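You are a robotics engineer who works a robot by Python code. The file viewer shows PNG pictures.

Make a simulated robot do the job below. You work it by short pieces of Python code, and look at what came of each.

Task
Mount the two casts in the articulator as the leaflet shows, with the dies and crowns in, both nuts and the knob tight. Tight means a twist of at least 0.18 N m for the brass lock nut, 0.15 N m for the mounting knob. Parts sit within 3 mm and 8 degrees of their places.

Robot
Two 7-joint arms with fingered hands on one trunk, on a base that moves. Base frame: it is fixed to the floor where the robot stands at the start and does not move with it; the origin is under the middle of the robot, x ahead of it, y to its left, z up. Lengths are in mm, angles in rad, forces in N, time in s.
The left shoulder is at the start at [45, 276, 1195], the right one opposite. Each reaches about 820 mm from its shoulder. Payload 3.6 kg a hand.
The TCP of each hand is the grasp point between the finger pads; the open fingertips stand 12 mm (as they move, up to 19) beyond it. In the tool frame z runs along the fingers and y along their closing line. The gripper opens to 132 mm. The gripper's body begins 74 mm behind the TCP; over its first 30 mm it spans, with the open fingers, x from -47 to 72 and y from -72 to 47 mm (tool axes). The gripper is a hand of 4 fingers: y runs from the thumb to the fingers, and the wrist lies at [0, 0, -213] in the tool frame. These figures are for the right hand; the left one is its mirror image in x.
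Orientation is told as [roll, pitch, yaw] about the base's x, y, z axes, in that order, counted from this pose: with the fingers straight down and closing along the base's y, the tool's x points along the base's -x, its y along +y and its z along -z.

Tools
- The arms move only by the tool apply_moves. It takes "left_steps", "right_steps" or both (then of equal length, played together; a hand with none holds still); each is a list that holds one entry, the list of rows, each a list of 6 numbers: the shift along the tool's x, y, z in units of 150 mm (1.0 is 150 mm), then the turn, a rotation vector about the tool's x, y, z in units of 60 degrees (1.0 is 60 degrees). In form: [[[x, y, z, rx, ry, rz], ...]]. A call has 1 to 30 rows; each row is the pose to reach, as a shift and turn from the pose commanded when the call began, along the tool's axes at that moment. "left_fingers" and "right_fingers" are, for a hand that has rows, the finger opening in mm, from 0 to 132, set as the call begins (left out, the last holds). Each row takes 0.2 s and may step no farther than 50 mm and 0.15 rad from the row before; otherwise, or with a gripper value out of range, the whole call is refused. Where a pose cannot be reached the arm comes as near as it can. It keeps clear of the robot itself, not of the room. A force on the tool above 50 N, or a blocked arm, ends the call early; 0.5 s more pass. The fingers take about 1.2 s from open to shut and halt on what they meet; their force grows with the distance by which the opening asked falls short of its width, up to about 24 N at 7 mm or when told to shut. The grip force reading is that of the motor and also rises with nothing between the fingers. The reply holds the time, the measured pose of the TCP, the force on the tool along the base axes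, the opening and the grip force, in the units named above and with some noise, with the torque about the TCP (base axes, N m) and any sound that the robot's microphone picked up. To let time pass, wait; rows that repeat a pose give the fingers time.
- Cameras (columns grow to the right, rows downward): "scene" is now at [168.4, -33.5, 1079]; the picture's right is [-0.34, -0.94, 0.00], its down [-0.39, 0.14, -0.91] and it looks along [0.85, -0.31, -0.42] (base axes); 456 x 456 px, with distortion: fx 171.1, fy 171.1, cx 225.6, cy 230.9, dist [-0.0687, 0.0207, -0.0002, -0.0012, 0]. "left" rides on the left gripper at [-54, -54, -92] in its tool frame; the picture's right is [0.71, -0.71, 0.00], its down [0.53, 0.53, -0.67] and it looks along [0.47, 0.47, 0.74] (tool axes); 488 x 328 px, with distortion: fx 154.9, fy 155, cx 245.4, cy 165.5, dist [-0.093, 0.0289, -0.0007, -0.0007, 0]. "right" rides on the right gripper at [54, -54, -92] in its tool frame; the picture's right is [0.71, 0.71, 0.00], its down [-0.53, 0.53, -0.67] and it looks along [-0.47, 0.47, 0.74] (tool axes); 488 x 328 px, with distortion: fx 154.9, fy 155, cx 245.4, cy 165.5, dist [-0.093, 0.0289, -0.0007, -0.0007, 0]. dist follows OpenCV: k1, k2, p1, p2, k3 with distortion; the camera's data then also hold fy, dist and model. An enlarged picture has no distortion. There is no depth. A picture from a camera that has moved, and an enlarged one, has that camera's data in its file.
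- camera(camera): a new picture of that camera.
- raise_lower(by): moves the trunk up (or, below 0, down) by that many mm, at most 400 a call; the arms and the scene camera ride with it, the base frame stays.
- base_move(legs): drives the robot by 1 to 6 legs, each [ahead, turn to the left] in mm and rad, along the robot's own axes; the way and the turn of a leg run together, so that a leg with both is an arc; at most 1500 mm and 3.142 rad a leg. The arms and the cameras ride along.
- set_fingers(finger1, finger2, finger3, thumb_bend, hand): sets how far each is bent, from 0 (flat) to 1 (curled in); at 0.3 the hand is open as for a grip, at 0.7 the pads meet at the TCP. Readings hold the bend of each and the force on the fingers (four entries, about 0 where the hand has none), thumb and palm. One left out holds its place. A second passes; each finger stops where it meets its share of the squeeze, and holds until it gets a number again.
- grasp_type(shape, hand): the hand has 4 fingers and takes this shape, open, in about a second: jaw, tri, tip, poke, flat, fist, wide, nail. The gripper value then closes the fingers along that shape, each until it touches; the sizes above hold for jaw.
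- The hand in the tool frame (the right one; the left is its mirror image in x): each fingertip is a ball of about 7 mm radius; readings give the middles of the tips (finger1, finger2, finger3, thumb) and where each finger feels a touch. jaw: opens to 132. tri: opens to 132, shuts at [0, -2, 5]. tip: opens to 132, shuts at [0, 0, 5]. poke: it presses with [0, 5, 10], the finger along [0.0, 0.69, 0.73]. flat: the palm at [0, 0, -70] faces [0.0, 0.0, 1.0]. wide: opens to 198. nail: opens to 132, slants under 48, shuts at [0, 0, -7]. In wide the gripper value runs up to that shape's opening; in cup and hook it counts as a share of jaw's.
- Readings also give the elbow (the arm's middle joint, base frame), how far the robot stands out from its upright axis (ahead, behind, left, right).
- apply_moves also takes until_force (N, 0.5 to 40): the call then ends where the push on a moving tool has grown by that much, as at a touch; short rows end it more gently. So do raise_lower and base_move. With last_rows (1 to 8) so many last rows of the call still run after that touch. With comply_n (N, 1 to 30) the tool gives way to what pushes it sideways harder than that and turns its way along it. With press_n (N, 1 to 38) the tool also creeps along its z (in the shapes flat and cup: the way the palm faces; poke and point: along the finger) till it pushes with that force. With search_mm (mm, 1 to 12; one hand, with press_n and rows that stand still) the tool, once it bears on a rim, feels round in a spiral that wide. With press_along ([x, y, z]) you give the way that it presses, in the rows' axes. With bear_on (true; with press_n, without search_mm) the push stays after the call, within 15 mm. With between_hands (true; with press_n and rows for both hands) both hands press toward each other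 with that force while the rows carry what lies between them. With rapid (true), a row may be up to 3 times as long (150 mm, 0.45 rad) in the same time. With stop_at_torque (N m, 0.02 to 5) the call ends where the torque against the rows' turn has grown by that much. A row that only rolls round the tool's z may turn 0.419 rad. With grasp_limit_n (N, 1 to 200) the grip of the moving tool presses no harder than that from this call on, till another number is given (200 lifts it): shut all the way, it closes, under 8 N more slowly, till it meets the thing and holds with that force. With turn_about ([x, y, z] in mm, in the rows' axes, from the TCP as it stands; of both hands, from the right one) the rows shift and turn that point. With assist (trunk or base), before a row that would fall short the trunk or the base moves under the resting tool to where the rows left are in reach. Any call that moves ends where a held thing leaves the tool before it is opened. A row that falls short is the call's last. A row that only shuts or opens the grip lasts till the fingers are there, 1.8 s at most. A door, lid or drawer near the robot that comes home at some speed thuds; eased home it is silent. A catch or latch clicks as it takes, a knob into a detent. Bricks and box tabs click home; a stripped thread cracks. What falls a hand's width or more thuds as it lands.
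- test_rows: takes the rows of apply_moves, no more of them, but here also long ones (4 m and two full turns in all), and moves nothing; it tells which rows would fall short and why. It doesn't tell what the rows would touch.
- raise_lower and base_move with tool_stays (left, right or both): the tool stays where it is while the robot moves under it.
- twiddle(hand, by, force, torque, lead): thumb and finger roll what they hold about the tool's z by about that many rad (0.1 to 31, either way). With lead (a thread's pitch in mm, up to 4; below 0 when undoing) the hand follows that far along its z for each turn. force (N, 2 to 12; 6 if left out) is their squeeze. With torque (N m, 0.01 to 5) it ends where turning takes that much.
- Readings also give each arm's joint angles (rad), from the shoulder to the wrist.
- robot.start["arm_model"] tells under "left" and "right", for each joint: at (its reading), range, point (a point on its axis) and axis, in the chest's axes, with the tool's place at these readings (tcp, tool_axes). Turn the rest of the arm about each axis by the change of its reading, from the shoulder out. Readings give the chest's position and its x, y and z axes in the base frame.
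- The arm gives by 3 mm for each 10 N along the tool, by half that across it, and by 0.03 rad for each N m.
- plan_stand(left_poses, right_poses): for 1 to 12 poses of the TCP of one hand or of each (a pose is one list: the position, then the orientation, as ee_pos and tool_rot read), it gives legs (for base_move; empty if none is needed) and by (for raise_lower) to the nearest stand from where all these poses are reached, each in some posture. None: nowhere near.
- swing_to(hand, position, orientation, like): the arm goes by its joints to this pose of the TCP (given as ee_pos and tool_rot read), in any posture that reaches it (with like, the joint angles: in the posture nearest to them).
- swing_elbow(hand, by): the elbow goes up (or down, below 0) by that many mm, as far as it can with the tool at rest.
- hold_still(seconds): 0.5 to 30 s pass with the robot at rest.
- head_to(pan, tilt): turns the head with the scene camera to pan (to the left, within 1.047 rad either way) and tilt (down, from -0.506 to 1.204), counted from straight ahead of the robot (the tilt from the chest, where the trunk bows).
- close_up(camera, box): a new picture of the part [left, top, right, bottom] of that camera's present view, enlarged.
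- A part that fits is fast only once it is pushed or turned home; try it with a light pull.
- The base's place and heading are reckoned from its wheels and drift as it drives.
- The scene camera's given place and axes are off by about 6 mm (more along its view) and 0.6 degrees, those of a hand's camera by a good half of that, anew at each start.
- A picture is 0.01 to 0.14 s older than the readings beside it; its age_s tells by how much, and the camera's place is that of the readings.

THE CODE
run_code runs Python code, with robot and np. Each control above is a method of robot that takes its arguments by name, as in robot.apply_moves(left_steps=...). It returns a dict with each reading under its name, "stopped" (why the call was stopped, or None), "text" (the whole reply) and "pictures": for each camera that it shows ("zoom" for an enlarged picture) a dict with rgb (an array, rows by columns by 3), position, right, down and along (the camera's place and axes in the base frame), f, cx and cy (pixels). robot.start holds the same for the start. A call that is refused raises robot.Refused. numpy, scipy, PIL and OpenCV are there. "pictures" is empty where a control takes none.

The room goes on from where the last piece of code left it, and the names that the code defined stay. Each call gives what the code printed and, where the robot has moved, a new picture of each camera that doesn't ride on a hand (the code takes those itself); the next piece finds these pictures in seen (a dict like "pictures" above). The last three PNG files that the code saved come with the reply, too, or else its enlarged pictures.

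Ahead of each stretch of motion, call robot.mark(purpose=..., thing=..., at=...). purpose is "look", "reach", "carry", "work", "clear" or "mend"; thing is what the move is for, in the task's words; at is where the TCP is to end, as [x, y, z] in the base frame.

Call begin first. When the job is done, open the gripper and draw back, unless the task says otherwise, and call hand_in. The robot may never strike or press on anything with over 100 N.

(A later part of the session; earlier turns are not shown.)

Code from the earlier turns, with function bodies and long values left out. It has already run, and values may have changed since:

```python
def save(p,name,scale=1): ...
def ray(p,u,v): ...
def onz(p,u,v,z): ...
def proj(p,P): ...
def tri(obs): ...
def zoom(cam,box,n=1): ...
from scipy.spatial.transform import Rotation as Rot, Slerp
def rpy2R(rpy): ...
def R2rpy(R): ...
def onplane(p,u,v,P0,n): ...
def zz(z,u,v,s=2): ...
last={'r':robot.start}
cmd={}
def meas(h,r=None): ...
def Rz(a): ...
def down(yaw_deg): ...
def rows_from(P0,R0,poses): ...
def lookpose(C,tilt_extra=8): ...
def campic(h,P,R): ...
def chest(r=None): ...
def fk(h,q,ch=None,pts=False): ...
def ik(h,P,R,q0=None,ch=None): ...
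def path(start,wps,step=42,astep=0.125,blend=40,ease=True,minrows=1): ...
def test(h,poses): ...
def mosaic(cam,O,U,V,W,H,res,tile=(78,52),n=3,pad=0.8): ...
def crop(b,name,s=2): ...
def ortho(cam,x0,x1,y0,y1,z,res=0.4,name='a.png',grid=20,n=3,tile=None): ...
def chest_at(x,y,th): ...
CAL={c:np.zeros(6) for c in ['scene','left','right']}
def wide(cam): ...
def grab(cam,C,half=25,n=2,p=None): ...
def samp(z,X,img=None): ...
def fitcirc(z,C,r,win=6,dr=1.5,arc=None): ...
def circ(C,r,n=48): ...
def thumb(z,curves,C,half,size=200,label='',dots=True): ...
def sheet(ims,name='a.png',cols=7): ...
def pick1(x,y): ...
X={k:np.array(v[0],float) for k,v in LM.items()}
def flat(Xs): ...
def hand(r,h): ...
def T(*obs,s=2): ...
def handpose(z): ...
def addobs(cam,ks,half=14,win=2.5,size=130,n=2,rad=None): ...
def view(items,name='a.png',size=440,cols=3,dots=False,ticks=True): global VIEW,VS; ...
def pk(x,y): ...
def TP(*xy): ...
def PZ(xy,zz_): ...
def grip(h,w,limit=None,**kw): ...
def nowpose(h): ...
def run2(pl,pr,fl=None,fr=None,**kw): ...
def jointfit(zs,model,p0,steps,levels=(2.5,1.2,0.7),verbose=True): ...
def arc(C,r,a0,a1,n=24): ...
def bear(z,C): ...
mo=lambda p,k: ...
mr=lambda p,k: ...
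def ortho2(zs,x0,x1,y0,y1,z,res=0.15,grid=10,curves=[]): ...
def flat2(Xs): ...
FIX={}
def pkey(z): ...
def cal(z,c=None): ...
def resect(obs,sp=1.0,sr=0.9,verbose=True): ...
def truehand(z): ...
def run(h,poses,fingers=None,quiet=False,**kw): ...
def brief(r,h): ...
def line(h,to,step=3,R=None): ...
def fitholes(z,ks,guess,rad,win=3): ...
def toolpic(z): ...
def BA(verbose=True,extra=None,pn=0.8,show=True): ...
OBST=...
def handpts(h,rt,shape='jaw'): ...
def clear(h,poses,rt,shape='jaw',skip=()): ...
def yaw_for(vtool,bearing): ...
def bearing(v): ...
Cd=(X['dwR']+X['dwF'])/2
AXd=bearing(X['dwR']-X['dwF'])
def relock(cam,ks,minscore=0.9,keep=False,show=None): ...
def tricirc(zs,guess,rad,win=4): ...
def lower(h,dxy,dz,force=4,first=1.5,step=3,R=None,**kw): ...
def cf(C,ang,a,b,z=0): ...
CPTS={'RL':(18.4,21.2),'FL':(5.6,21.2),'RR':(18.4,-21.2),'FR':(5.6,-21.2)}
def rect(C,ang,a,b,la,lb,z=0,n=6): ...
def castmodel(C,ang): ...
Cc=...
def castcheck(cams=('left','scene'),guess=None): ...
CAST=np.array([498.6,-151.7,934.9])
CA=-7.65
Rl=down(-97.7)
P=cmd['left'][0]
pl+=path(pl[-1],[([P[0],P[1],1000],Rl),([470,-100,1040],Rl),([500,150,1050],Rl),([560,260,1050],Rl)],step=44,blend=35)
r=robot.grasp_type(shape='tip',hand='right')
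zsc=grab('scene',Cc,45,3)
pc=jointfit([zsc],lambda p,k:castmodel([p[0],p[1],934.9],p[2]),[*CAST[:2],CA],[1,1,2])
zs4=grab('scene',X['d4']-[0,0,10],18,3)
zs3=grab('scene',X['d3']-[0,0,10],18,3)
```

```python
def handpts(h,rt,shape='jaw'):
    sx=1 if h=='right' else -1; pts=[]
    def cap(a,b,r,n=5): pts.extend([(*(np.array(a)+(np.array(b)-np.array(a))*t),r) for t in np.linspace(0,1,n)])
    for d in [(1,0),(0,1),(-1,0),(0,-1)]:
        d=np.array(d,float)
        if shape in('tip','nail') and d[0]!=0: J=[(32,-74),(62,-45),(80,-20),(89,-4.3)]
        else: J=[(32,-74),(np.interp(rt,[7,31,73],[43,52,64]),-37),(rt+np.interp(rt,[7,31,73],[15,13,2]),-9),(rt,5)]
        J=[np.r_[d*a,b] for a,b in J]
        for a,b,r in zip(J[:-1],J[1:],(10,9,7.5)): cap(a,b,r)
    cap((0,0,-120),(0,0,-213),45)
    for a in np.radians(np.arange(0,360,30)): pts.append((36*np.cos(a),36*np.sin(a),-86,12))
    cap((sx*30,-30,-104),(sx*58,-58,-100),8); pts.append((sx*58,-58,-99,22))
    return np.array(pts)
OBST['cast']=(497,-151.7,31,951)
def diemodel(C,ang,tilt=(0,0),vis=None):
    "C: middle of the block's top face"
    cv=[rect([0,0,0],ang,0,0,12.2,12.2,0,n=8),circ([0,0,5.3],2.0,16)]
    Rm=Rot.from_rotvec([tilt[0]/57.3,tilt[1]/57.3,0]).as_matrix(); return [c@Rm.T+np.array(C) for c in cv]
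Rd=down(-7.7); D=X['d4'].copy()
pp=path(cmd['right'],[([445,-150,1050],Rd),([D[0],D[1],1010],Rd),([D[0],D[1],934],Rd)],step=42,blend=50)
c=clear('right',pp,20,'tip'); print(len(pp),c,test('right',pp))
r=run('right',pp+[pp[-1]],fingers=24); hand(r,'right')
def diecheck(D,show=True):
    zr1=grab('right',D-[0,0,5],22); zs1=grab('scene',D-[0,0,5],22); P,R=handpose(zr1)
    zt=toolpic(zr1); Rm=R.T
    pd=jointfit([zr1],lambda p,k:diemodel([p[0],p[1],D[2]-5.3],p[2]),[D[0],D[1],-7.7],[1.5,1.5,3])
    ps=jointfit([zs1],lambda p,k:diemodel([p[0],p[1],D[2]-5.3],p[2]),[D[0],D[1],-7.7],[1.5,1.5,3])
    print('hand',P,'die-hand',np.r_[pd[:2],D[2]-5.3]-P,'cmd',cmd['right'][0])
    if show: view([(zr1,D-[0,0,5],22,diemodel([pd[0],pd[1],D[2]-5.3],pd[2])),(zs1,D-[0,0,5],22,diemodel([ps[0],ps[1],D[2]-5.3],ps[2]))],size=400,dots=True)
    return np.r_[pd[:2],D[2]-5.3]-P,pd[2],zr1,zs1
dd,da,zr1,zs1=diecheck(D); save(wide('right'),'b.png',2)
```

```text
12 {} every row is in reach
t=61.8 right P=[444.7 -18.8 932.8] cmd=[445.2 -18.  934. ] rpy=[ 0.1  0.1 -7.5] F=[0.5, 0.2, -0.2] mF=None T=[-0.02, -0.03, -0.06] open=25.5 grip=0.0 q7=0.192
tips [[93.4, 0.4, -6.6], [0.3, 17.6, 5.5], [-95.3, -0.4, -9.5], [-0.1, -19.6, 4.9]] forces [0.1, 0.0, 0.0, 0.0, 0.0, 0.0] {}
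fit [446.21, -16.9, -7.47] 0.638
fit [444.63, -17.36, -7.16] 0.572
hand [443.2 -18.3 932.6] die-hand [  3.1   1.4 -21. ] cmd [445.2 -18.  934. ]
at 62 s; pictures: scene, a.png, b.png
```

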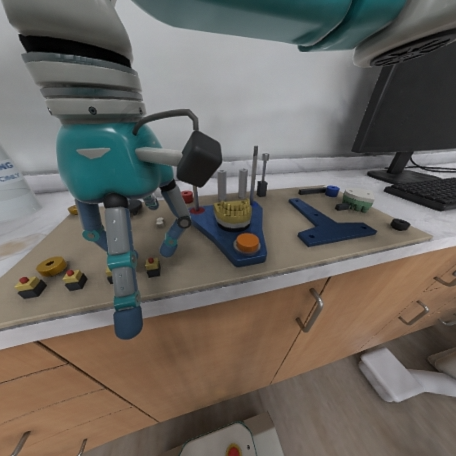

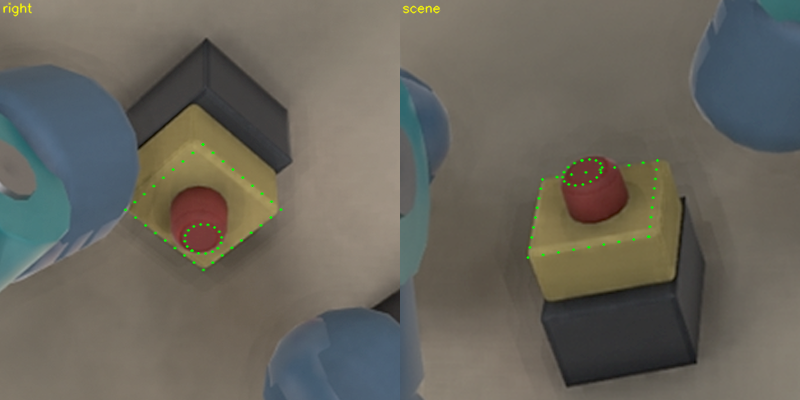

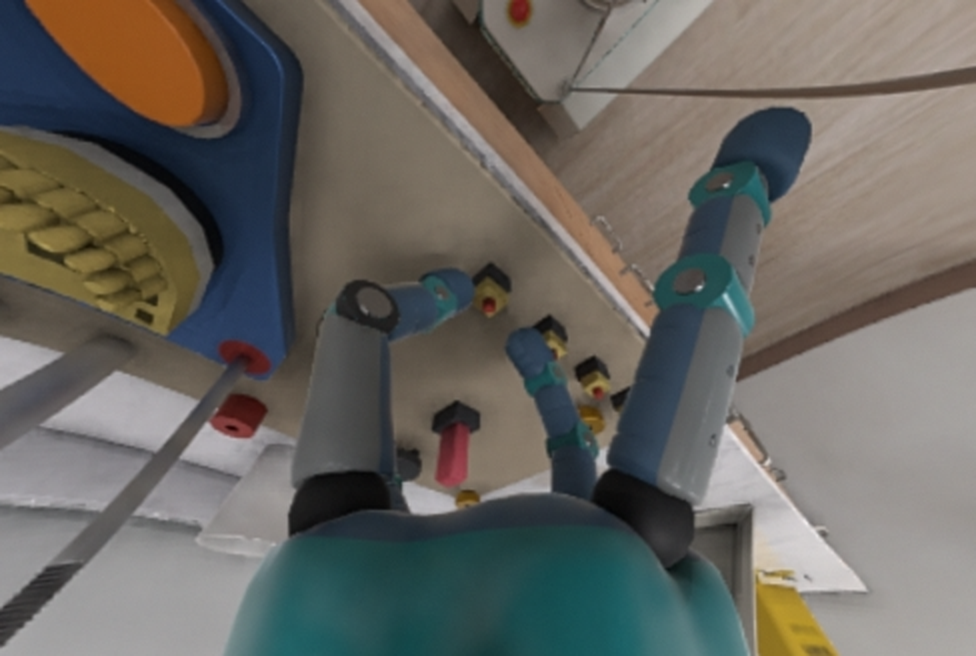

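```python
ims=[]; relock('right',['orP','redmark','redcol'],show=ims); relock('scene',['orP','armA','armC','redmark','bluemark'])
def diemodel(C,ang,tilt=(0,0),dims=None,cam=None):
    la,lb,hb,hs=dims if dims is not None else DD
    cv=[rect([0,0,0],ang,0,0,la,lb,0,n=8),circ([0,0,hs],2.0,16)]
    if cam is not None:
        d=Rz(-np.radians(ang))@(cam-np.array(C)); sa,sb=np.sign(d[0]),np.sign(d[1]); t=np.linspace(-1,1,8)
        cv.append(np.array([cf([0,0,0],ang,sa*la/2,x*lb/2,-hb) for x in t]))
        if abs(d[1])>0.25*abs(d[0]): cv.append(np.array([cf([0,0,0],ang,x*la/2,sb*lb/2,-hb) for x in t]))
    Rm=Rot.from_rotvec([tilt[0]/57.3,tilt[1]/57.3,0]).as_matrix(); return [c@Rm.T+np.array(C) for c in cv]
zz_=[zr1,zs1]; cp=[cal(z)['position'] for z in zz_]
m=lambda p,k:diemodel(p[:3],p[3],dims=p[4:8],cam=cp[k])
pd=jointfit(zz_,m,[445.3,-18,911.6,-7.7,12,13.8,7,5.3],[1,1,1,3,1,1,1,1]); DD=pd[4:8]
P,R=truehand(zr1); print(P,pd[:3]-P)
view([(z,D-[0,0,8],16,m(pd,k)) for k,z in enumerate(zz_)],size=480,dots=True)
```

```text
right orP [ 0.5 -1.4  0. ] 15.26 1.81 
   right redmark [ 1.4 -0.5  0. ] 14.55 1.71 
   right redcol [ 2.2 -0.5  0. ] 15.12 1.83 
resect right [ 0.2 -0.5  1.2 -0.5 -0.2  0.4] res mm [0.09, 0.27, 0.11]
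   scene orP [-0.3 -0.7  0. ] 15.1 1.64 
   scene armA [-0.2 -0.5  0. ] 4.65 1.52 
   scene armC [-0.4 -0.6  0. ] 4.01 1.6 
   scene redmark [-0.8 -0.   0. ] 14.44 1.46 
   scene bluemark [ 0.4 -2.8  0. ] 13.89 0.74 dropped
resect scene [-0.6  0.2  0.4  0.4  0.1  0.4] res mm [0.25, 0.2, 0.16, 0.17]
fit [446.26, -17.39, 911.4, -7.73, 11.49, 13.04, 8.07, 5.08] 0.717
[443.5 -17.8 931.4] [  2.8   0.4 -20. ]
at 62 s; pictures: a.png
```

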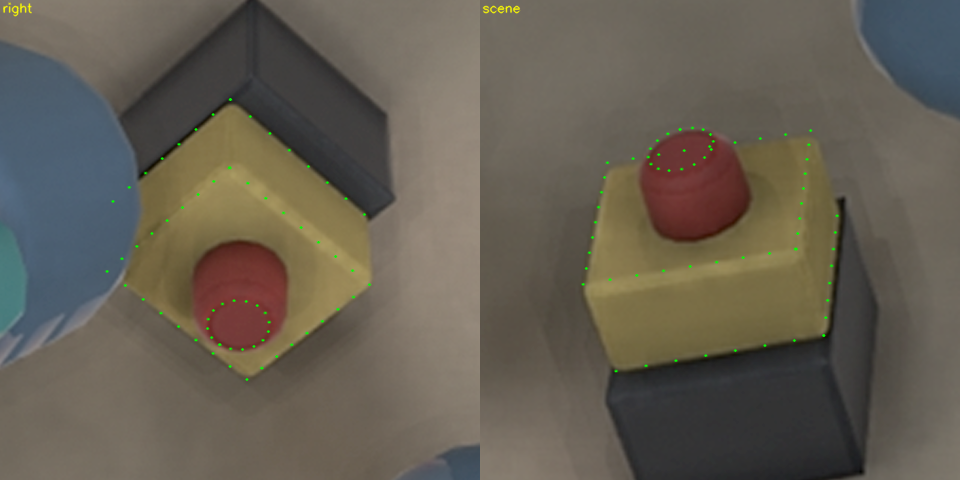

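```python
DD=np.array([11.6,13.1,7.9,5.2])
G=cmd['right'][0]+[2.5,0.3,0]
r=run('right',[([G[0],G[1],928],Rd),([G[0],G[1],920],Rd),([G[0],G[1],916.5],Rd)]); hand(r,'right')
r=grip('right',0,7)
def diefit(zs,C0,ang=-7.7,tilt=False,verbose=True):
    cp=[cal(z)['position'] for z in zs]
    if tilt: m=lambda p,k:diemodel(p[:3],p[3],tilt=p[4:6],cam=cp[k]); p0=[*C0,ang,0,0]; st=[1,1,1,3,3,3]
    else: m=lambda p,k:diemodel(p[:3],p[3],cam=cp[k]); p0=[*C0,ang]; st=[1,1,1,3]
    p=jointfit(zs,m,p0,st,verbose=verbose); return p,[m(p,k) for k in range(len(zs))]
relock('right',['orP','redmark','redcol'])
zr1=grab('right',D-[0,0,5],22); zs1=grab('scene',D-[0,0,5],22); P,R=truehand(zr1); print(P)
view([(z,D-[0,0,8],20) for z in (zr1,zs1)],size=480,dots=True)
```

```text
t=62.9 right P=[447.1 -18.  916.1] cmd=[447.7 -17.7 916.5] rpy=[ 0.1  0.1 -7.5] F=[0.2, 0.4, 0.6] mF=None T=[0.03, 0.02, -0.03] open=25.4 grip=0.0 q7=0.178
tips [[93.4, 0.4, -6.6], [0.5, 19.2, 5.2], [-95.0, 0.1, -8.0], [-0.1, -19.6, 4.9]] forces [0.0, 0.0, 0.0, 0.1, 0.0, 0.0] {}
t=64.4 right P=[447.2 -18.1 916. ] cmd=[447.7 -17.7 916.5] rpy=[ 0.1  0.1 -7.5] F=[-0.1, 0.2, -0.1] mF=[0.06, -0.18, 0.03] T=[-0.04, 0.01, -0.03] open=11.0 grip=7.2 q7=0.178
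tips [[87.2, -0.1, -1.8], [0.0, 10.2, 4.9], [-86.7, -0.2, -1.0], [-0.4, -12.6, 4.9]] forces [0.1, 6.0, 0.0, 0.1, 5.9, 0.0] {'right_touch': [None, [-0.3, 5.6, 5.2], None, [0.3, -8.3, 4.1]]}
   right orP [ 0.6 -1.3  0. ] 15.26 1.24 
   right redmark [ 1.7 -0.5  0. ] 14.59 1.71 
   right redcol [ 2.7 -0.7  0. ] 15.15 1.83 
resect right [ 0.1 -0.7  1.  -0.4  0.1  0. ] res mm [0.07, 0.32, 0.16]
[446.3 -16.8 914.3]
at 64 s; pictures: scene, a.png
```

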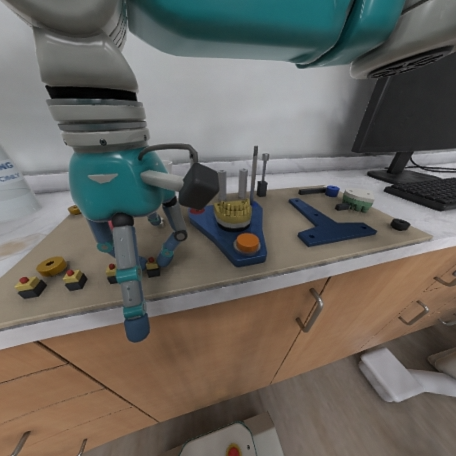

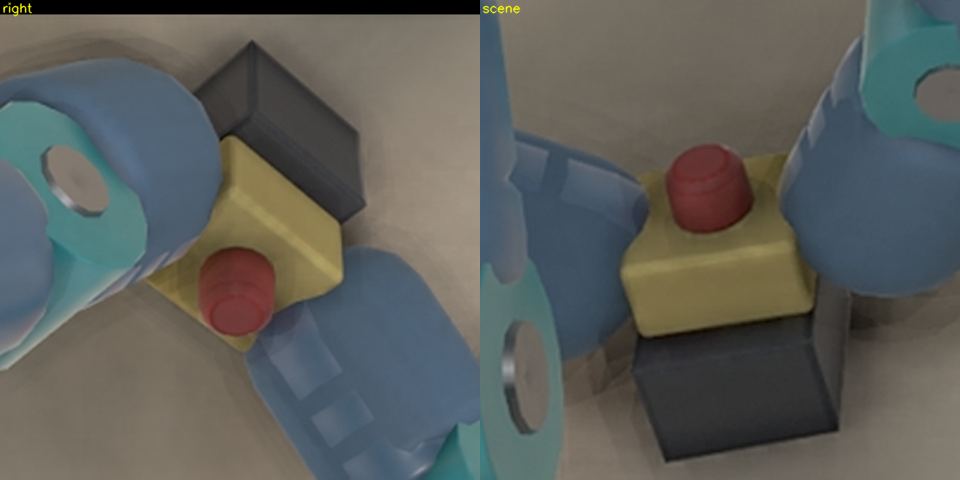

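```python
CAST=np.array([498.9,-151.8,934.9]); CA=-7.7
def carry_die(sock,dy=-1.1,hover=962):
    S=cf(CAST,CA,*CPTS[sock]); P=cmd['right'][0]; b=CPTS[sock][1]
    tg=S-Rd@np.array([0,dy,0])+[0.8,-0.3,0]
    w1=cf(CAST,CA,-58,b)
    pp=[(P+[0,0,6],Rd),(P+[0,0,16],Rd)]; pp+=path(pp[-1],[([P[0],P[1],985],Rd),([w1[0],w1[1],990],Rd),([tg[0],tg[1],990],Rd),([tg[0],tg[1],hover],Rd)],step=36,blend=30,ease=True)
    c=clear('right',pp,11,'tip'); t=test('right',pp); print(len(pp),c,t)
    assert min(c.values(),default=99)>3 and 'every' in t
    robot.mark(purpose='carry',thing='die',at=[float(tg[0]),float(tg[1]),946])
    r=run('right',pp+[pp[-1]]); hand(r,'right'); return S
S=carry_die('FR')
zr1=grab('right',S+[0,0,12],24,3); zs1=grab('scene',S+[0,0,12],24,3); zrc=grab('right',CAST,45,3); zsc=grab('scene',CAST,45,3)
view([(zr1,S+[0,0,12],22),(zs1,S+[0,0,12],22),(zrc,CAST,45,castmodel(CAST,CA)),(zsc,CAST,45,castmodel(CAST,CA))],size=520,dots=True,cols=2)
```

```text
12 {'cast': -1.5, 'sl1': 15.9, 'postB': 20.3, 'postR': 22.9} every row is in reach
Traceback (most recent call last):
  File "code65", line 12, in <module>
    S=carry_die('FR')
  File "code65", line 9, in carry_die
    assert min(c.values(),default=99)>3 and 'every' in t
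           ^^^^^^^^^^^^^^^^^^^^^^^^^^^^^^^^^^^^^^^^^^^^^
AssertionError
at 64 s; pictures: scene
```

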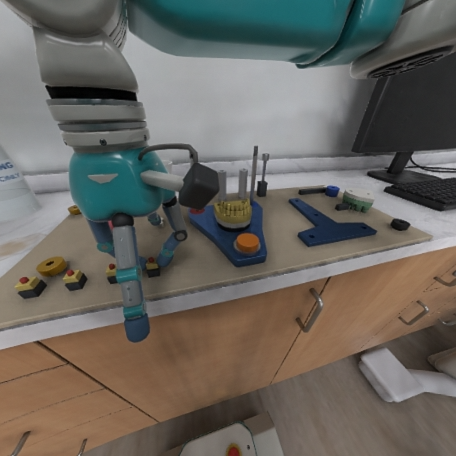

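```python
del OBST['cast']
for i,(a,b) in enumerate([(-4.9,20.3),(-11.8,17.6),(-17.5,13.5),(-21.7,8.5),(-23.7,2.9)]):
    for s in (1,-1): q=cf(CAST,CA,a,s*b); OBST[f'tooth{i}{s:+d}']=(q[0],q[1],3.7,951)
S=carry_die('FR')
zr1=grab('right',S+[0,0,12],24,3); zs1=grab('scene',S+[0,0,12],24,3); zrc=grab('right',CAST,45,3); zsc=grab('scene',CAST,45,3)
view([(zr1,S+[0,0,12],22),(zs1,S+[0,0,12],22),(zrc,CAST,45,castmodel(CAST,CA)),(zsc,CAST,45,castmodel(CAST,CA))],size=520,dots=True,cols=2)
```

```text
12 {'tooth0-1': 6.0, 'tooth1-1': 9.9, 'tooth2-1': 14.0, 'sl1': 15.9, 'tooth0+1': 16.0, 'tooth3-1': 17.7, 'tooth1+1': 18.1, 'tooth4-1': 20.3, 'postB': 20.3, 'tooth2+1': 20.4, 'tooth4+1': 21.7, 'tooth3+1': 21.8, 'postR': 22.9} every row is in reach
t=67.2 right P=[ 502.6 -172.7  962.1] cmd=[ 502.6 -172.8  962. ] rpy=[ 0.1  0.1 -7.5] F=[0.3, 0.8, -0.9] mF=None T=[-0.04, 0.01, -0.01] open=10.1 grip=7.5 q7=-0.159
tips [[75.7, -0.1, 2.7], [0.0, 10.2, 4.9], [-81.1, -0.3, 2.1], [-0.4, -12.6, 4.9]] forces [0.1, 6.0, 0.1, 0.0, 6.1, 0.0] {'right_touch': [None, [0.2, 5.8, 4.6], None, [0.4, -7.9, 5.3]]}
at 67 s; pictures: scene, a.png
```

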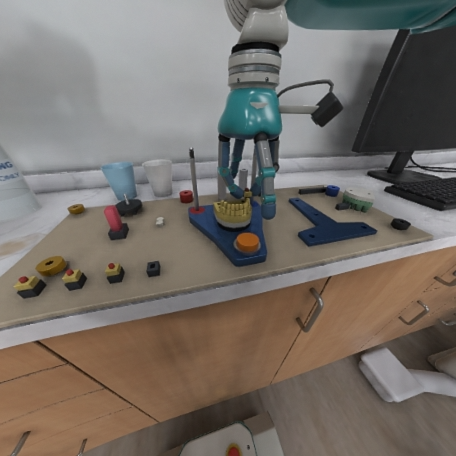

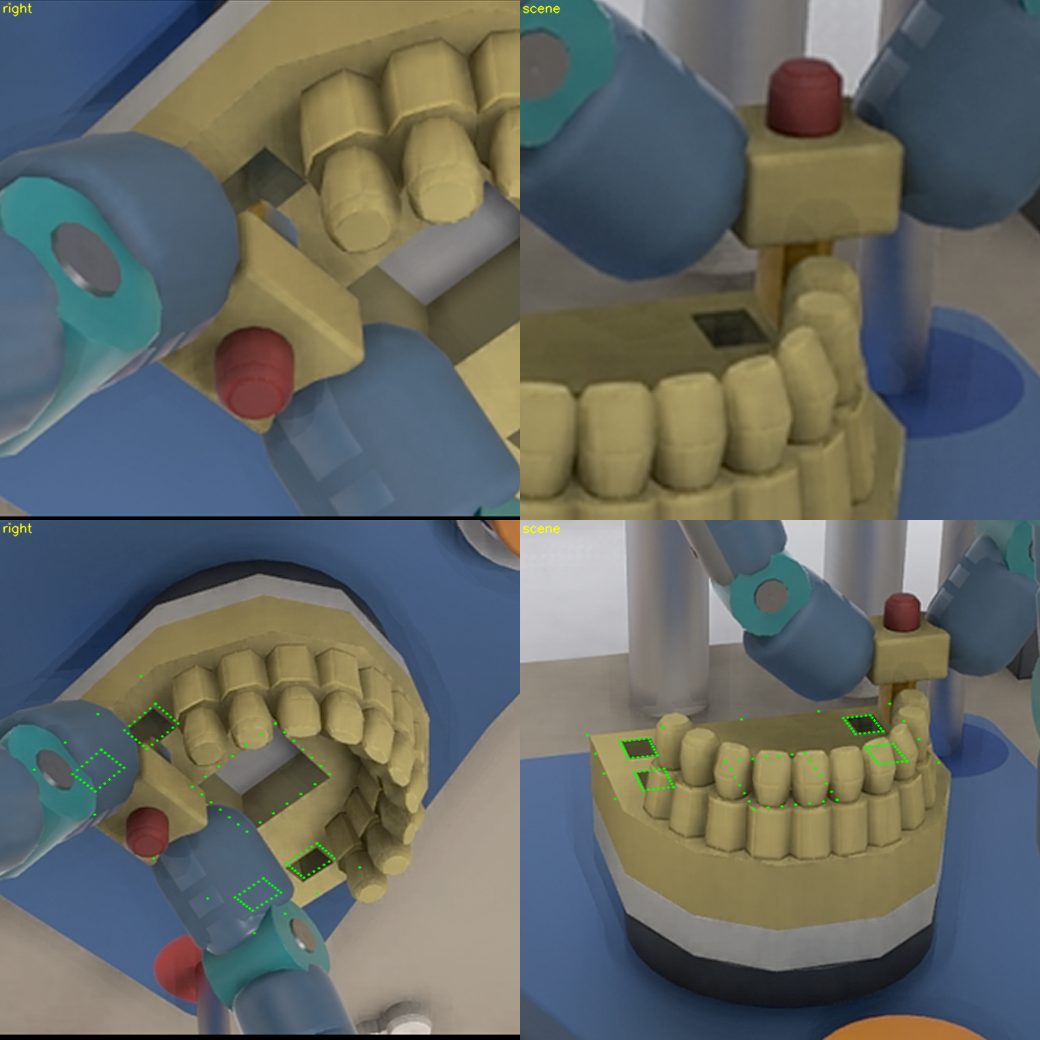

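```python
def shiftfix(z,d,dyaw=0,C=None):
    "move the camera of this standing pose by d (base axes) and turn it about the vertical through C"
    zc=cal(z); Rm=Rz(np.radians(dyaw)); C=zc['position'] if C is None else np.array(C)
    pos=C+Rm@(zc['position']-C)+d; B=Rm@np.array([zc['right'],zc['down'],zc['along']]).T
    z0=cal(z,np.zeros(6)); A=np.array([z0['right'],z0['down'],z0['along']]).T
    FIX[pkey(z)]=np.r_[A.T@(pos-z0['position']),Rot.from_matrix(A.T@B).as_rotvec()*300]-CAL[z['cam']]
def lockcast(z,use,C=None):
    mm=lambda C_,a:[castmodel(C_,a)[i] for i in use]
    if z['cam']=='scene':
        p=jointfit([z],lambda p,k:mm([p[0],p[1],CAST[2]],CA),CAST[:2],[1,1],verbose=False); p=np.r_[p,CAST[2],CA]
    else: p=jointfit([z],lambda p,k:mm(p[:3],p[3]),[*CAST,CA],[1.2,1.2,1,1.5],verbose=False)
    print('lock',z['cam'],p[:3]-CAST,round(p[3]-CA,2)); shiftfix(z,CAST-p[:3],CA-p[3],p[:3])
def diepts(C,ang,tilt,cam,kind):
    la,lb,hb,hs=DD; t=np.linspace(-1,1,8); cv=[circ([0,0,hs],1.95,16)]
    L=lambda f:np.array([cf([0,0,0],ang,*f(x)) for x in t])
    if kind=='scene':
        cv+=[L(lambda x:(-la/2,x*lb/2*0.85,-hb)),L(lambda x:(-la/2+.3,x*lb/2*0.85,-0.3)),L(lambda x:(-la/2+.2,-lb/2+.2,-hb/2+x*3)),L(lambda x:(-la/2+.2,lb/2-.2,-hb/2+x*3))]
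    else:
        cv+=[L(lambda x:(-la/2,x*lb/2*0.85,-hb+.2)),L(lambda x:(-la/2+.3,x*lb/2*0.85,-0.3)),L(lambda x:(la/2-.3,x*lb/2*0.85,-0.3)),L(lambda x:(-la/2+.2,lb/2-.2,-hb/2+x*3)),L(lambda x:(x*la/2*0.85,lb/2-.3,-0.3))]
    b=bearing(cam-np.array(C)); cv.append(arc([0,0,0],3.1,b-70,b+70,12))
    Rm=Rot.from_rotvec([tilt[0]/57.3,tilt[1]/57.3,0]).as_matrix(); return [c@Rm.T+np.array(C) for c in cv]
def diemeasure(S,useR=(1,3,4),useS=(0,2),guess=None):
    zr1=grab('right',S+[0,0,14],24,3); zs1=grab('scene',S+[0,0,14],24,3); zrc=grab('right',CAST,42,3); zsc=grab('scene',CAST,42,3)
    FIX.pop(pkey(zrc),None); lockcast(zrc,useR); lockcast(zsc,useS)
    P,R=truehand(zr1); C0=P+R@(np.array([0,-1.1,3.0]) if guess is None else guess); zs=[zr1,zs1]; cp=[cal(z)['position'] for z in zs]
    m=lambda p,k:diepts(p[:3],p[3],p[4:6],cp[k],zs[k]['cam'])
    p=jointfit(zs,lambda p,k:m(np.r_[p,0,0],k),[*C0,CA],[1,1,1,2],verbose=False); p=jointfit(zs,m,np.r_[p,0,0],[.5,.5,.5,2,3,3],levels=(1.5,0.8))
    tip=p[:3]+Rot.from_rotvec([p[4]/57.3,p[5]/57.3,0]).apply([0,0,-19])
    print('hand',P,'die in hand',R.T@(p[:3]-P),'top-socket',p[:3]-S,'tab tip-socket',tip-S,'yaw',round(p[3]-CA,1))
    view([(zr1,S+[0,0,14],20,m(p,0)+castmodel(CAST,CA)),(zs1,S+[0,0,14],20,m(p,1)+castmodel(CAST,CA))],size=480,dots=True); return p,tip-S
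p,e=diemeasure(S)
```

```text
lock right [ 0.1 -0.3  1.3] -0.08
lock scene [-0.1 -0.4  0. ] 0.0
fit [501.35, -174.08, 958.92, -5.74, -1.09, 2.11] 0.883
hand [ 502.3 -172.6  959.9] die in hand [ 0.8 -1.6  1. ] top-socket [-0.3 -0.5 24. ] tab tip-socket [-1.  -0.9  5. ] yaw 2.0
at 67 s; pictures: a.png
```

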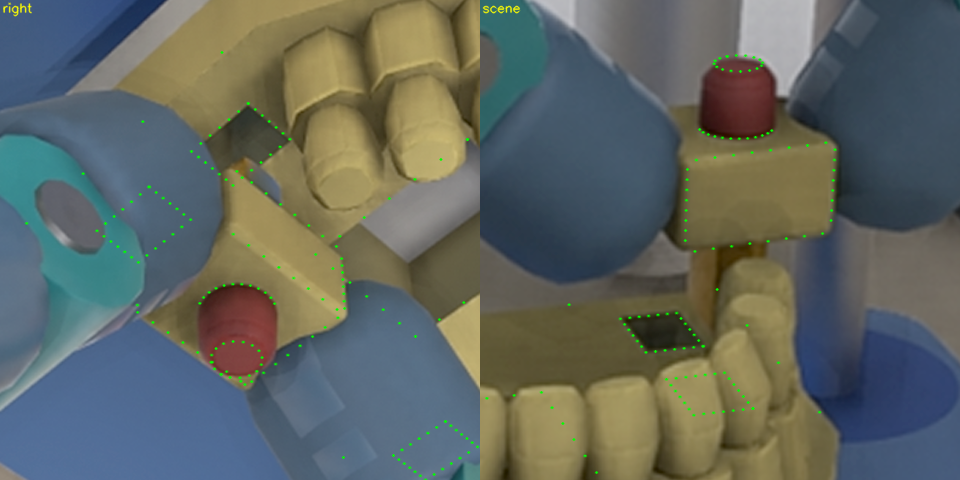

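```python
r=lower('right',[0.6,0.6],18,force=3,first=1.5,step=2.5)
p,e=diemeasure(S)
```

```text
t=69.4 right P=[ 502.1 -171.8  946.9] cmd=[ 503.2 -172.2  946.8] rpy=[ 0.1  0.1 -7.5] F=[1.0, -1.4, 2.8] mF=None T=[-0.01, -0.01, 0.0] open=10.1 grip=6.9 q7=-0.157
   stopped in row 8 (right hand): the force on the tool changed by as much as was asked; the commanded pose now lies on the row's line, as far along as the tool got
went down 15.2
tips [[75.7, -0.1, 2.7], [0.0, 10.2, 4.9], [-81.1, -0.3, 2.1], [-0.4, -12.6, 4.9]] forces [0.0, 8.9, 0.1, 0.0, 7.3, 0.0] {'right_touch': [None, [-0.3, 7.5, 7.1], None, [-0.4, -8.6, 4.8]]}
lock right [0.4 1.4 0. ] -0.11
lock scene [-0.5  0.5  0. ] 0.0
fit [501.98, -173.55, 944.78, -7.13, -4.14, 2.88] 0.7
hand [ 502.4 -172.   946.7] die in hand [ 0.2 -1.6  1.9] top-socket [0.4 0.  9.9] tab tip-socket [-0.6 -1.4 -9. ] yaw 0.6
at 69 s; pictures: scene, a.png
```

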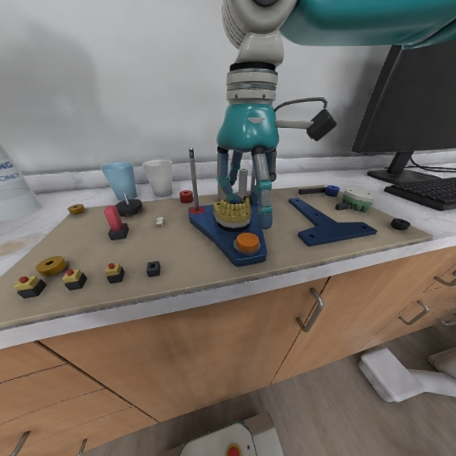

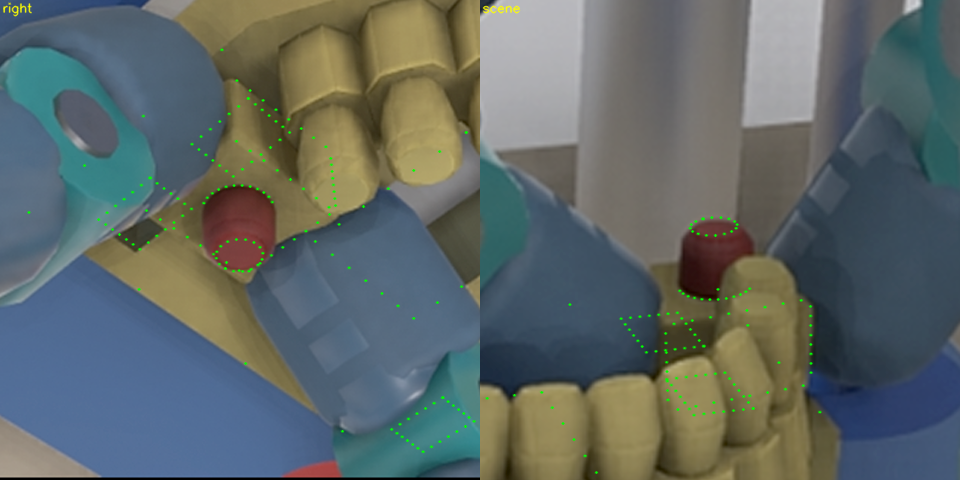

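```python
def leave_and_reach(b,Dxy,hover=934,opening=24,thing='die',R=None,zgoal=916):
    P=cmd['right'][0]; w1=cf(CAST,CA,-58,b); R=Rd if R is None else R
    pp=[(P+[0,0,0.8],Rd),(P+[0,0,1.5],Rd),(P+[0,0,8],Rd)]
    pp+=path(pp[-1],[([P[0],P[1],985],Rd),([w1[0],w1[1],990],Rd),([Dxy[0],Dxy[1],985],R),([Dxy[0],Dxy[1],hover],R)],step=40,blend=30)
    c=clear('right',pp[2:],19,'tip'); t=test('right',pp); print(len(pp),{k:v for k,v in c.items() if v<12},t)
    assert 'every' in t and min([v for k,v in c.items() if not k.startswith(('tooth','die'))],default=99)>4
    robot.mark(purpose='reach',thing=thing,at=[float(Dxy[0]),float(Dxy[1]),zgoal])
    r=run('right',pp+[pp[-1]],fingers=opening); hand(r,'right'); return r
def diegrasp_measure(k):
    D=X[k]+[0.8,0.4,0]; relock('right',['orP','redmark','redcol','nutN']); relock('scene',['orP','armA','armC','redmark'])
    zs=[grab('right',D-[0,0,5],22),grab('scene',D-[0,0,5],22)]; P,R=truehand(zs[0]); cp=[cal(z)['position'] for z in zs]
    m=lambda p,i:diemodel([p[0],p[1],911.4],p[2],cam=cp[i])
    p=jointfit(zs[:1],m,[D[0],D[1],-7.7],[1.5,1.5,3]); print('hand',P,'die-hand',np.r_[p[:2],911.4]-P)
    items=[(z,D-[0,0,8],18,m(p,i)) for i,z in enumerate(zs)]
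    items.append((grab('scene',CAST+[5,0,8],38),CAST+[5,0,8],36,[circ(cf(CAST,CA,*ab,13.1),2,10) for ab in CPTS.values()]))
    view(items,size=420,dots=True); return np.r_[p[:2],911.4]-P
r=leave_and_reach(-21.2,X['d3'][:2]+[2.5,0.3])
dd=diegrasp_measure('d3')
```

```text
13 {'key': 2.7, 'tooth0+1': 3.5, 'tooth1+1': 8.2, 'tooth0-1': 10.6} every row is in reach
Traceback (most recent call last):
  File "code69", line 18, in <module>
    r=leave_and_reach(-21.2,X['d3'][:2]+[2.5,0.3])
  File "code69", line 7, in leave_and_reach
    assert 'every' in t and min([v for k,v in c.items() if not k.startswith(('tooth','die'))],default=99)>4
           ^^^^^^^^^^^^^^^^^^^^^^^^^^^^^^^^^^^^^^^^^^^^^^^^^^^^^^^^^^^^^^^^^^^^^^^^^^^^^^^^^^^^^^^^^^^^^^^^
AssertionError
at 69 s; pictures: scene
```

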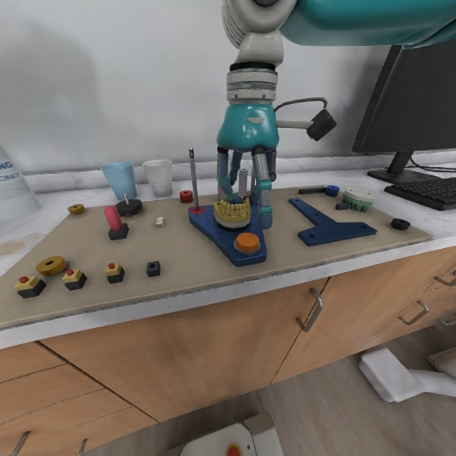

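```python
OBST['key']=(553,33,8.5,945)
r=leave_and_reach(-21.2,X['d3'][:2]+[2.5,0.3])
dd=diegrasp_measure('d3')
```

```text
13 {'tooth0+1': 3.5, 'key': 5.2, 'tooth1+1': 8.2, 'tooth0-1': 10.6} every row is in reach
t=73.3 right P=[452.8  26.1 933.9] cmd=[453.7  26.8 934. ] rpy=[ 0.1  0.1 -7.5] F=[-0.4, -0.4, 0.5] mF=None T=[0.0, 0.02, 0.01] open=24.0 grip=0.1 q7=0.164
tips [[96.0, 0.8, -9.3], [0.0, 19.0, 5.1], [-95.9, 0.8, -9.0], [0.0, -19.4, 5.5]] forces [0.0, 0.1, 0.1, 0.0, 0.1, 0.0] {}
   right redmark [ 2.8 -1.4  0. ] 14.64 1.84 
   right redcol [ 4.5 -1.7  0. ] 15.26 1.94 
   right nutN [2.  0.9 0. ] 14.05 0.86 dropped
resect right [ 0.3 -0.7  0.4  0.6  0.8  0.1] res mm [0.04, 0.04]
   scene orP [-0.2 -0.7  0. ] 15.11 1.64 
   scene armA [-0.3 -0.5  0. ] 4.64 1.52 
   scene armC [-0.2 -0.7  0. ] 4.01 1.57 
   scene redmark [-0.7 -0.   0. ] 14.44 1.39 
resect scene [-0.6  0.1  0.5  0.3  0.1  0.4] res mm [0.23, 0.13, 0.09, 0.15]
fit [451.96, 27.24, -7.29] 0.711
hand [451.3  27.8 932.2] die-hand [  0.7  -0.5 -20.8]
at 73 s; pictures: scene, a.png
```

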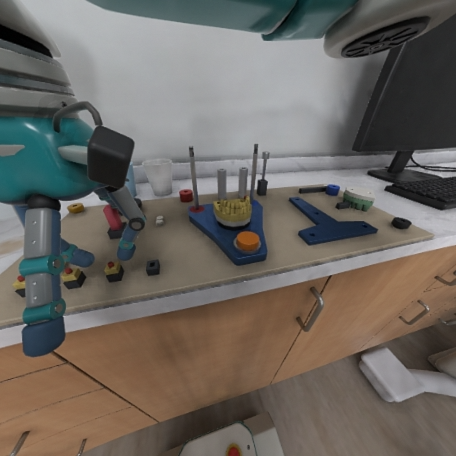

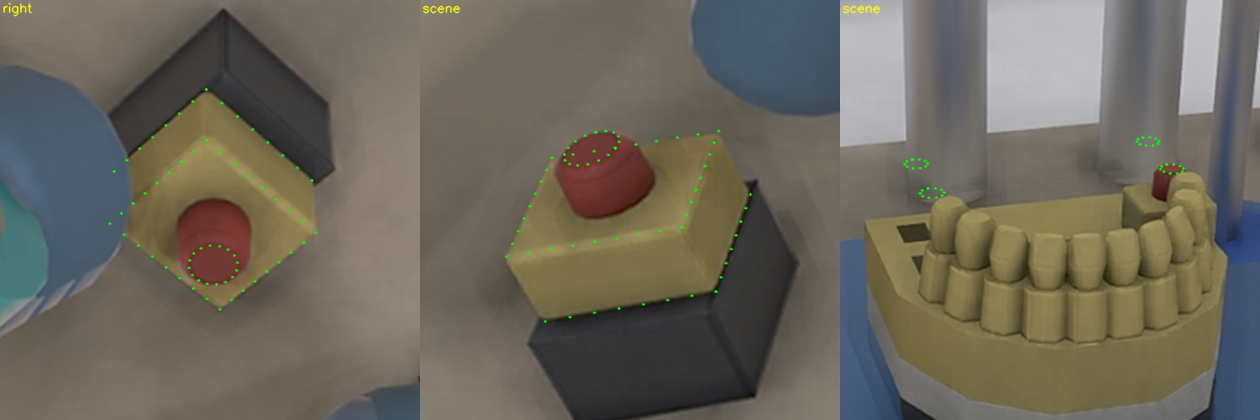

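```python
def take_die(dd,zgrasp=-2.6):
    P=cmd['right'][0]; G=P+[dd[0],dd[1],dd[2]-zgrasp]
    r=run('right',[([G[0],G[1],G[2]+11],Rd),([G[0],G[1],G[2]+3.5],Rd),(G,Rd)]); assert max(r['right_finger forces'])<1,r['right_finger forces']
    r=grip('right',0,7); assert 8<r['right_opening']<13
    t=r['right_touch']; return (t[1][1]+t[3][1])/2
dy=take_die(dd); print(dy)
S=carry_die('RR',dy=dy)
p,e=diemeasure(S,useR=(1,4),useS=(0,5),guess=np.array([0.3,dy,2.0]))
```

```text
t=74.2 right P=[452.3  26.7 915.9] cmd=[454.3  26.3 915.8] rpy=[ 0.1  0.1 -7.5] F=[0.4, -0.9, 0.9] mF=None T=[0.01, 0.03, 0.02] open=24.0 grip=0.0 q7=0.159
t=75.7 right P=[452.2  26.8 916.2] cmd=[454.3  26.3 915.8] rpy=[ 0.1  0.1 -7.5] F=[-0.8, -0.4, -0.6] mF=[-0.24, -0.24, 0.36] T=[0.0, 0.01, 0.02] open=9.5 grip=7.1 q7=0.159
tips [[87.2, 0.3, -2.4], [0.0, 11.4, 4.6], [-87.0, 0.4, -1.9], [0.2, -10.7, 4.7]] forces [0.1, 6.7, 0.1, 0.0, 6.8, 0.1] {'right_touch': [None, [0.1, 7.2, 5.5], None, [-0.4, -6.7, 4.8]]}
0.25
14 {'key': 5.4, 'sl1': 5.8, 'tooth0-1': 15.6, 'postB': 19.8, 'tooth1-1': 21.2, 'postR': 21.3, 'tooth0+1': 23.3} every row is in reach
t=78.9 right P=[ 514.7 -173.8  961.3] cmd=[ 515.1 -175.8  962. ] rpy=[ 0.1  0.1 -7.5] F=[0.4, -0.1, -0.2] mF=None T=[-0.03, 0.01, 0.01] open=8.9 grip=6.5 q7=-0.199
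tips [[79.2, 0.3, 3.0], [-0.3, 12.2, 5.0], [-78.1, -0.5, 3.3], [0.2, -10.7, 4.7]] forces [0.0, 6.8, 0.0, 0.1, 6.7, 0.0] {'right_touch': [None, [0.1, 6.8, 5.1], None, [-0.4, -5.8, 5.0]]}
lock right [-1.6 -0.4  0.9] -0.14
lock scene [0.1 0.3 0. ] 0.0
fit [513.34, -174.92, 958.33, -3.52, -0.03, 1.32] 0.795
hand [ 514.6 -174.5  959.5] die in hand [ 1.2 -0.6  1.2] top-socket [-1.   0.4 23.4] tab tip-socket [-1.4  0.3  4.4] yaw 4.2
at 79 s; pictures: scene, a.png
```

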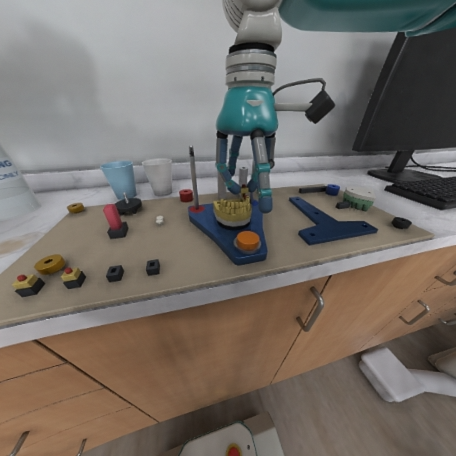

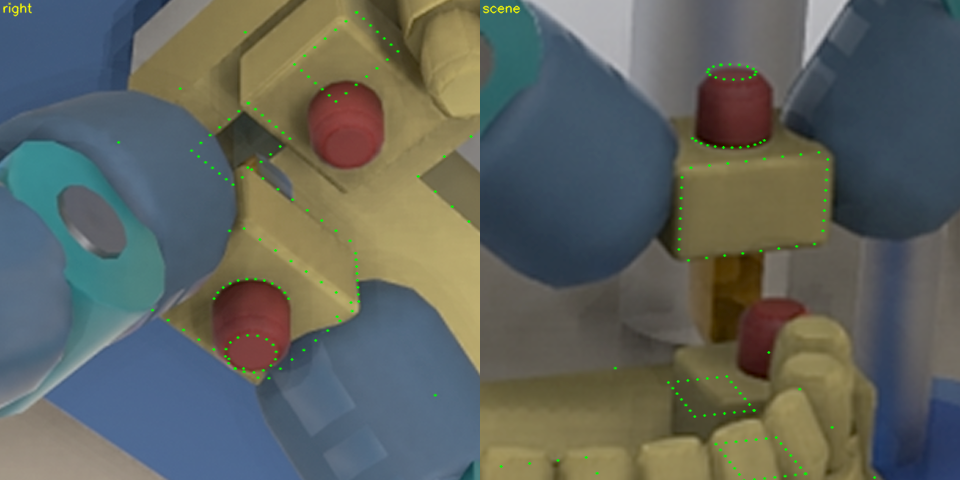

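```python
R2=down(-7.7-3.5)
r=lower('right',[1.3,-0.3],18,force=3,first=1.5,step=2.5,R=R2)
p,e=diemeasure(S,useR=(1,4),useS=(0,5),guess=np.array([0.8,dy-0.6,1.8]))
```

```text
t=81.2 right P=[ 514.8 -175.3  947.7] cmd=[ 516.4 -176.1  947.7] rpy=[ -0.1   0.1 -11. ] F=[1.1, -1.3, 2.1] mF=None T=[0.03, 0.0, -0.02] open=9.0 grip=6.6 q7=-0.143
   stopped in row 8 (right hand): the force on the tool changed by as much as was asked; the commanded pose now lies on the row's line, as far along as the tool got
went down 14.3
tips [[79.2, 0.3, 3.0], [0.3, 10.9, 4.8], [-78.1, -0.5, 3.3], [0.2, -10.7, 4.7]] forces [0.1, 9.8, 0.0, 0.1, 7.5, 0.0] {'right_touch': [None, [0.6, 8.0, 7.1], None, [0.3, -6.1, 4.5]]}
lock right [-0.6 -0.2  2. ] -0.01
lock scene [-0.3  0.3  0. ] 0.0
fit [514.81, -174.84, 944.59, -9.15, 2.69, -4.47] 0.76
hand [ 515.9 -174.5  945.7] die in hand [ 1.  -0.6  1.1] top-socket [0.5 0.4 9.7] tab tip-socket [ 2.   1.3 -9.2] yaw -1.4
at 81 s; pictures: scene, a.png
```

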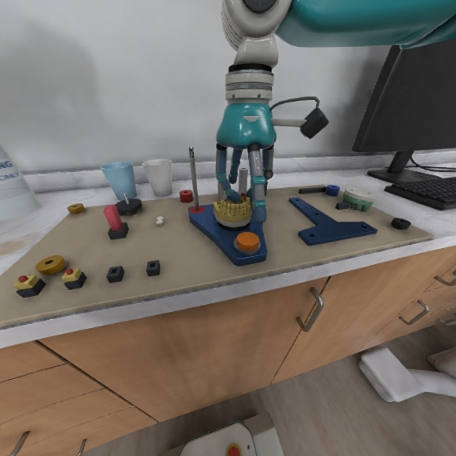

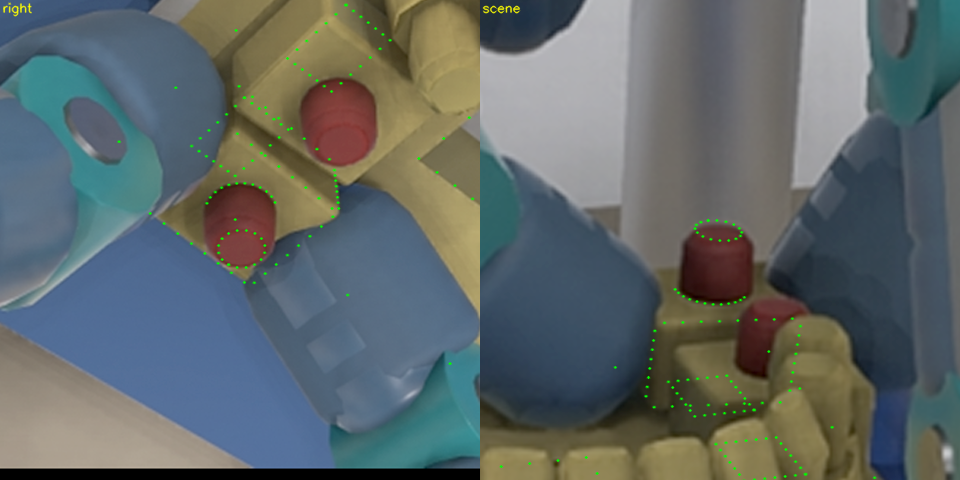

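```python
def leave_and_reach(b,Dxy,hover=934,opening=24,thing='die',R=None,zgoal=916,ztr=985):
    P,R0=cmd['right']; w1=cf(CAST,CA,-58,b); R=Rd if R is None else R
    pp=[(P+[0,0,0.8],R0),(P+[0,0,2],R0),(P+[0,0,12],R0)]
    pp+=path(pp[-1],[([P[0],P[1],985],R0),([w1[0],w1[1],990],Rd),([Dxy[0],Dxy[1],ztr],R),([Dxy[0],Dxy[1],hover],R)],step=40,blend=30)
    c=clear('right',pp[2:],19,'tip'); t=test('right',pp); print(len(pp),{k:v for k,v in c.items() if v<12},t)
    assert 'every' in t and min([v for k,v in c.items() if not k.startswith(('tooth','die'))],default=99)>4
    robot.mark(purpose='reach',thing=thing,at=[float(Dxy[0]),float(Dxy[1]),zgoal])
    r=run('right',pp+[pp[-1]],fingers=opening); hand(r,'right'); return r
r=leave_and_reach(-21.2,X['d2'][:2]+[3.2,-0.3])
dd=diegrasp_measure('d2')
```

```text
15 {'sl1': 7.6, 'key': 10.3, 'postB': 10.9} every row is in reach
t=85.4 right P=[458.2  70.3 934.2] cmd=[460.6  70.9 934. ] rpy=[-0.2  0.  -7.4] F=[0.6, 0.8, 0.1] mF=None T=[0.04, -0.04, 0.05] open=23.5 grip=0.0 q7=0.115
tips [[91.4, 0.0, -6.1], [0.6, 19.2, 5.2], [-96.7, 0.0, -9.0], [-0.3, -18.4, 5.9]] forces [0.0, 0.1, 0.1, 0.1, 0.0, 0.0] {}
   right redmark [-0.3 -0.3  0. ] 13.89 1.44 dropped
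   right redcol [ 0.3 -1.3  0. ] 15.06 2.07 
   right nutN [-0.  0.  0.] 13.65 1.1 
resect right [-0.2  0.1  0.9  0.   0.4 -0.5] res mm [0.02, 0.04]
   scene orP [-0.3 -0.7  0. ] 15.1 1.65 
   scene armA [-0.3 -0.5  0. ] 4.65 1.51 
   scene armC [-0.4 -0.6  0. ] 4.01 1.6 
   scene redmark [-0.7 -0.   0. ] 14.44 1.39 
resect scene [-0.6  0.2  0.5  0.4  0.1  0.3] res mm [0.24, 0.13, 0.11, 0.16]
fit [457.54, 71.85, -7.31] 0.753
hand [457.6  71.  932.1] die-hand [ -0.    0.9 -20.7]
at 85 s; pictures: scene, a.png
```

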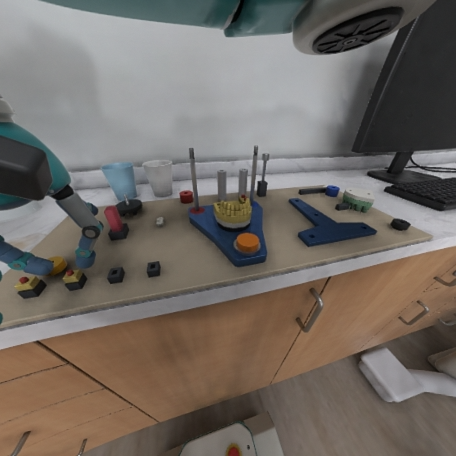

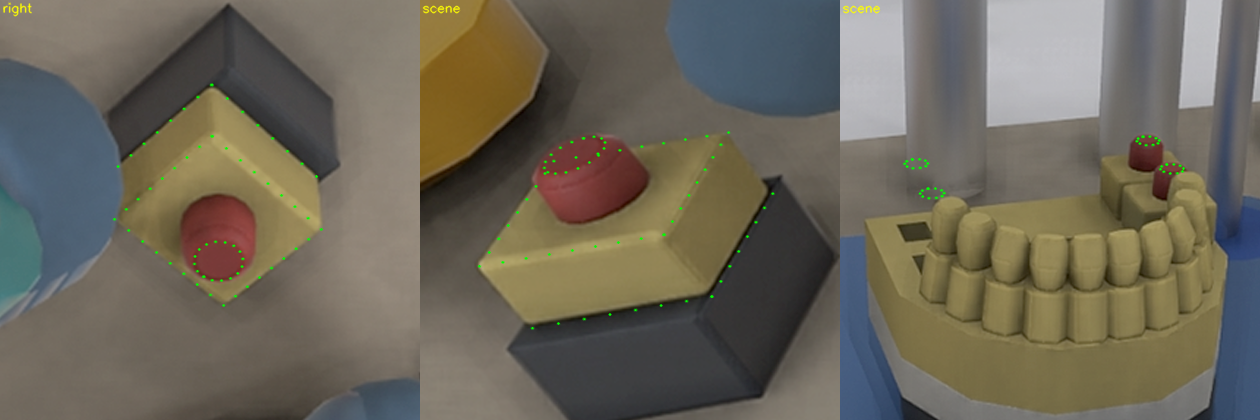

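```python
dy=take_die(dd); print(dy)
S=carry_die('FL',dy=dy)
p,e=diemeasure(S,useR=(1,4,0),useS=(0,5),guess=np.array([0.6,dy-0.5,1.5]))
```

```text
t=86.3 right P=[457.1  73.  914.5] cmd=[460.6  71.8 915.9] rpy=[-0.2 -0.1 -7.4] F=[-0.4, -0.3, 0.1] mF=None T=[0.02, 0.0, 0.0] open=23.5 grip=0.0 q7=0.112
t=87.8 right P=[457.1  72.6 914.7] cmd=[460.6  71.8 915.9] rpy=[-0.2 -0.1 -7.4] F=[-1.0, -1.3, -0.6] mF=[-0.06, -0.48, 0.18] T=[0.0, 0.04, 0.0] open=10.5 grip=7.1 q7=0.112
tips [[88.2, 0.3, -1.6], [-0.2, 11.9, 5.4], [-87.7, 0.1, -2.8], [-0.6, -10.9, 5.0]] forces [0.0, 5.9, 0.1, 0.1, 6.6, 0.0] {'right_touch': [None, [-0.1, 6.8, 4.9], None, [0.4, -5.6, 4.7]]}
0.6000000000000001
13 {'tooth0+1': 5.9, 'tooth1+1': 9.9, 'key': 11.2, 'tooth2+1': 13.9, 'tooth0-1': 16.1, 'tooth3+1': 17.7, 'postR': 18.0, 'tooth1-1': 18.1, 'tooth4+1': 20.3, 'tooth2-1': 20.4, 'tooth4-1': 21.7, 'tooth3-1': 21.9, 'sl1': 24.8} every row is in reach
t=90.9 right P=[ 507.2 -132.2  961.1] cmd=[ 508.  -132.4  962. ] rpy=[-0.1  0.1 -7.3] F=[-0.8, 0.0, 0.4] mF=None T=[0.0, -0.01, -0.01] open=10.4 grip=6.9 q7=-0.113
tips [[80.2, 0.1, 2.5], [-0.2, 11.9, 5.4], [-75.8, 1.0, 4.3], [-0.1, -10.2, 5.1]] forces [0.0, 6.3, 0.0, 0.0, 6.3, 0.0] {'right_touch': [None, [0.5, 7.9, 5.4], None, [0.1, -5.3, 4.5]]}
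lock right [-0.1 -0.6  2.2] 0.45
lock scene [-0.5  0.2  0. ] 0.0
fit [507.09, -132.09, 958.04, -5.92, -2.22, 1.75] 0.851
hand [ 507.2 -132.   958.3] die in hand [ 0.1 -0.1  0.2] top-socket [-0.2 -0.6 23.1] tab tip-socket [-0.8 -1.3  4.2] yaw 1.8
at 91 s; pictures: scene, a.png
```

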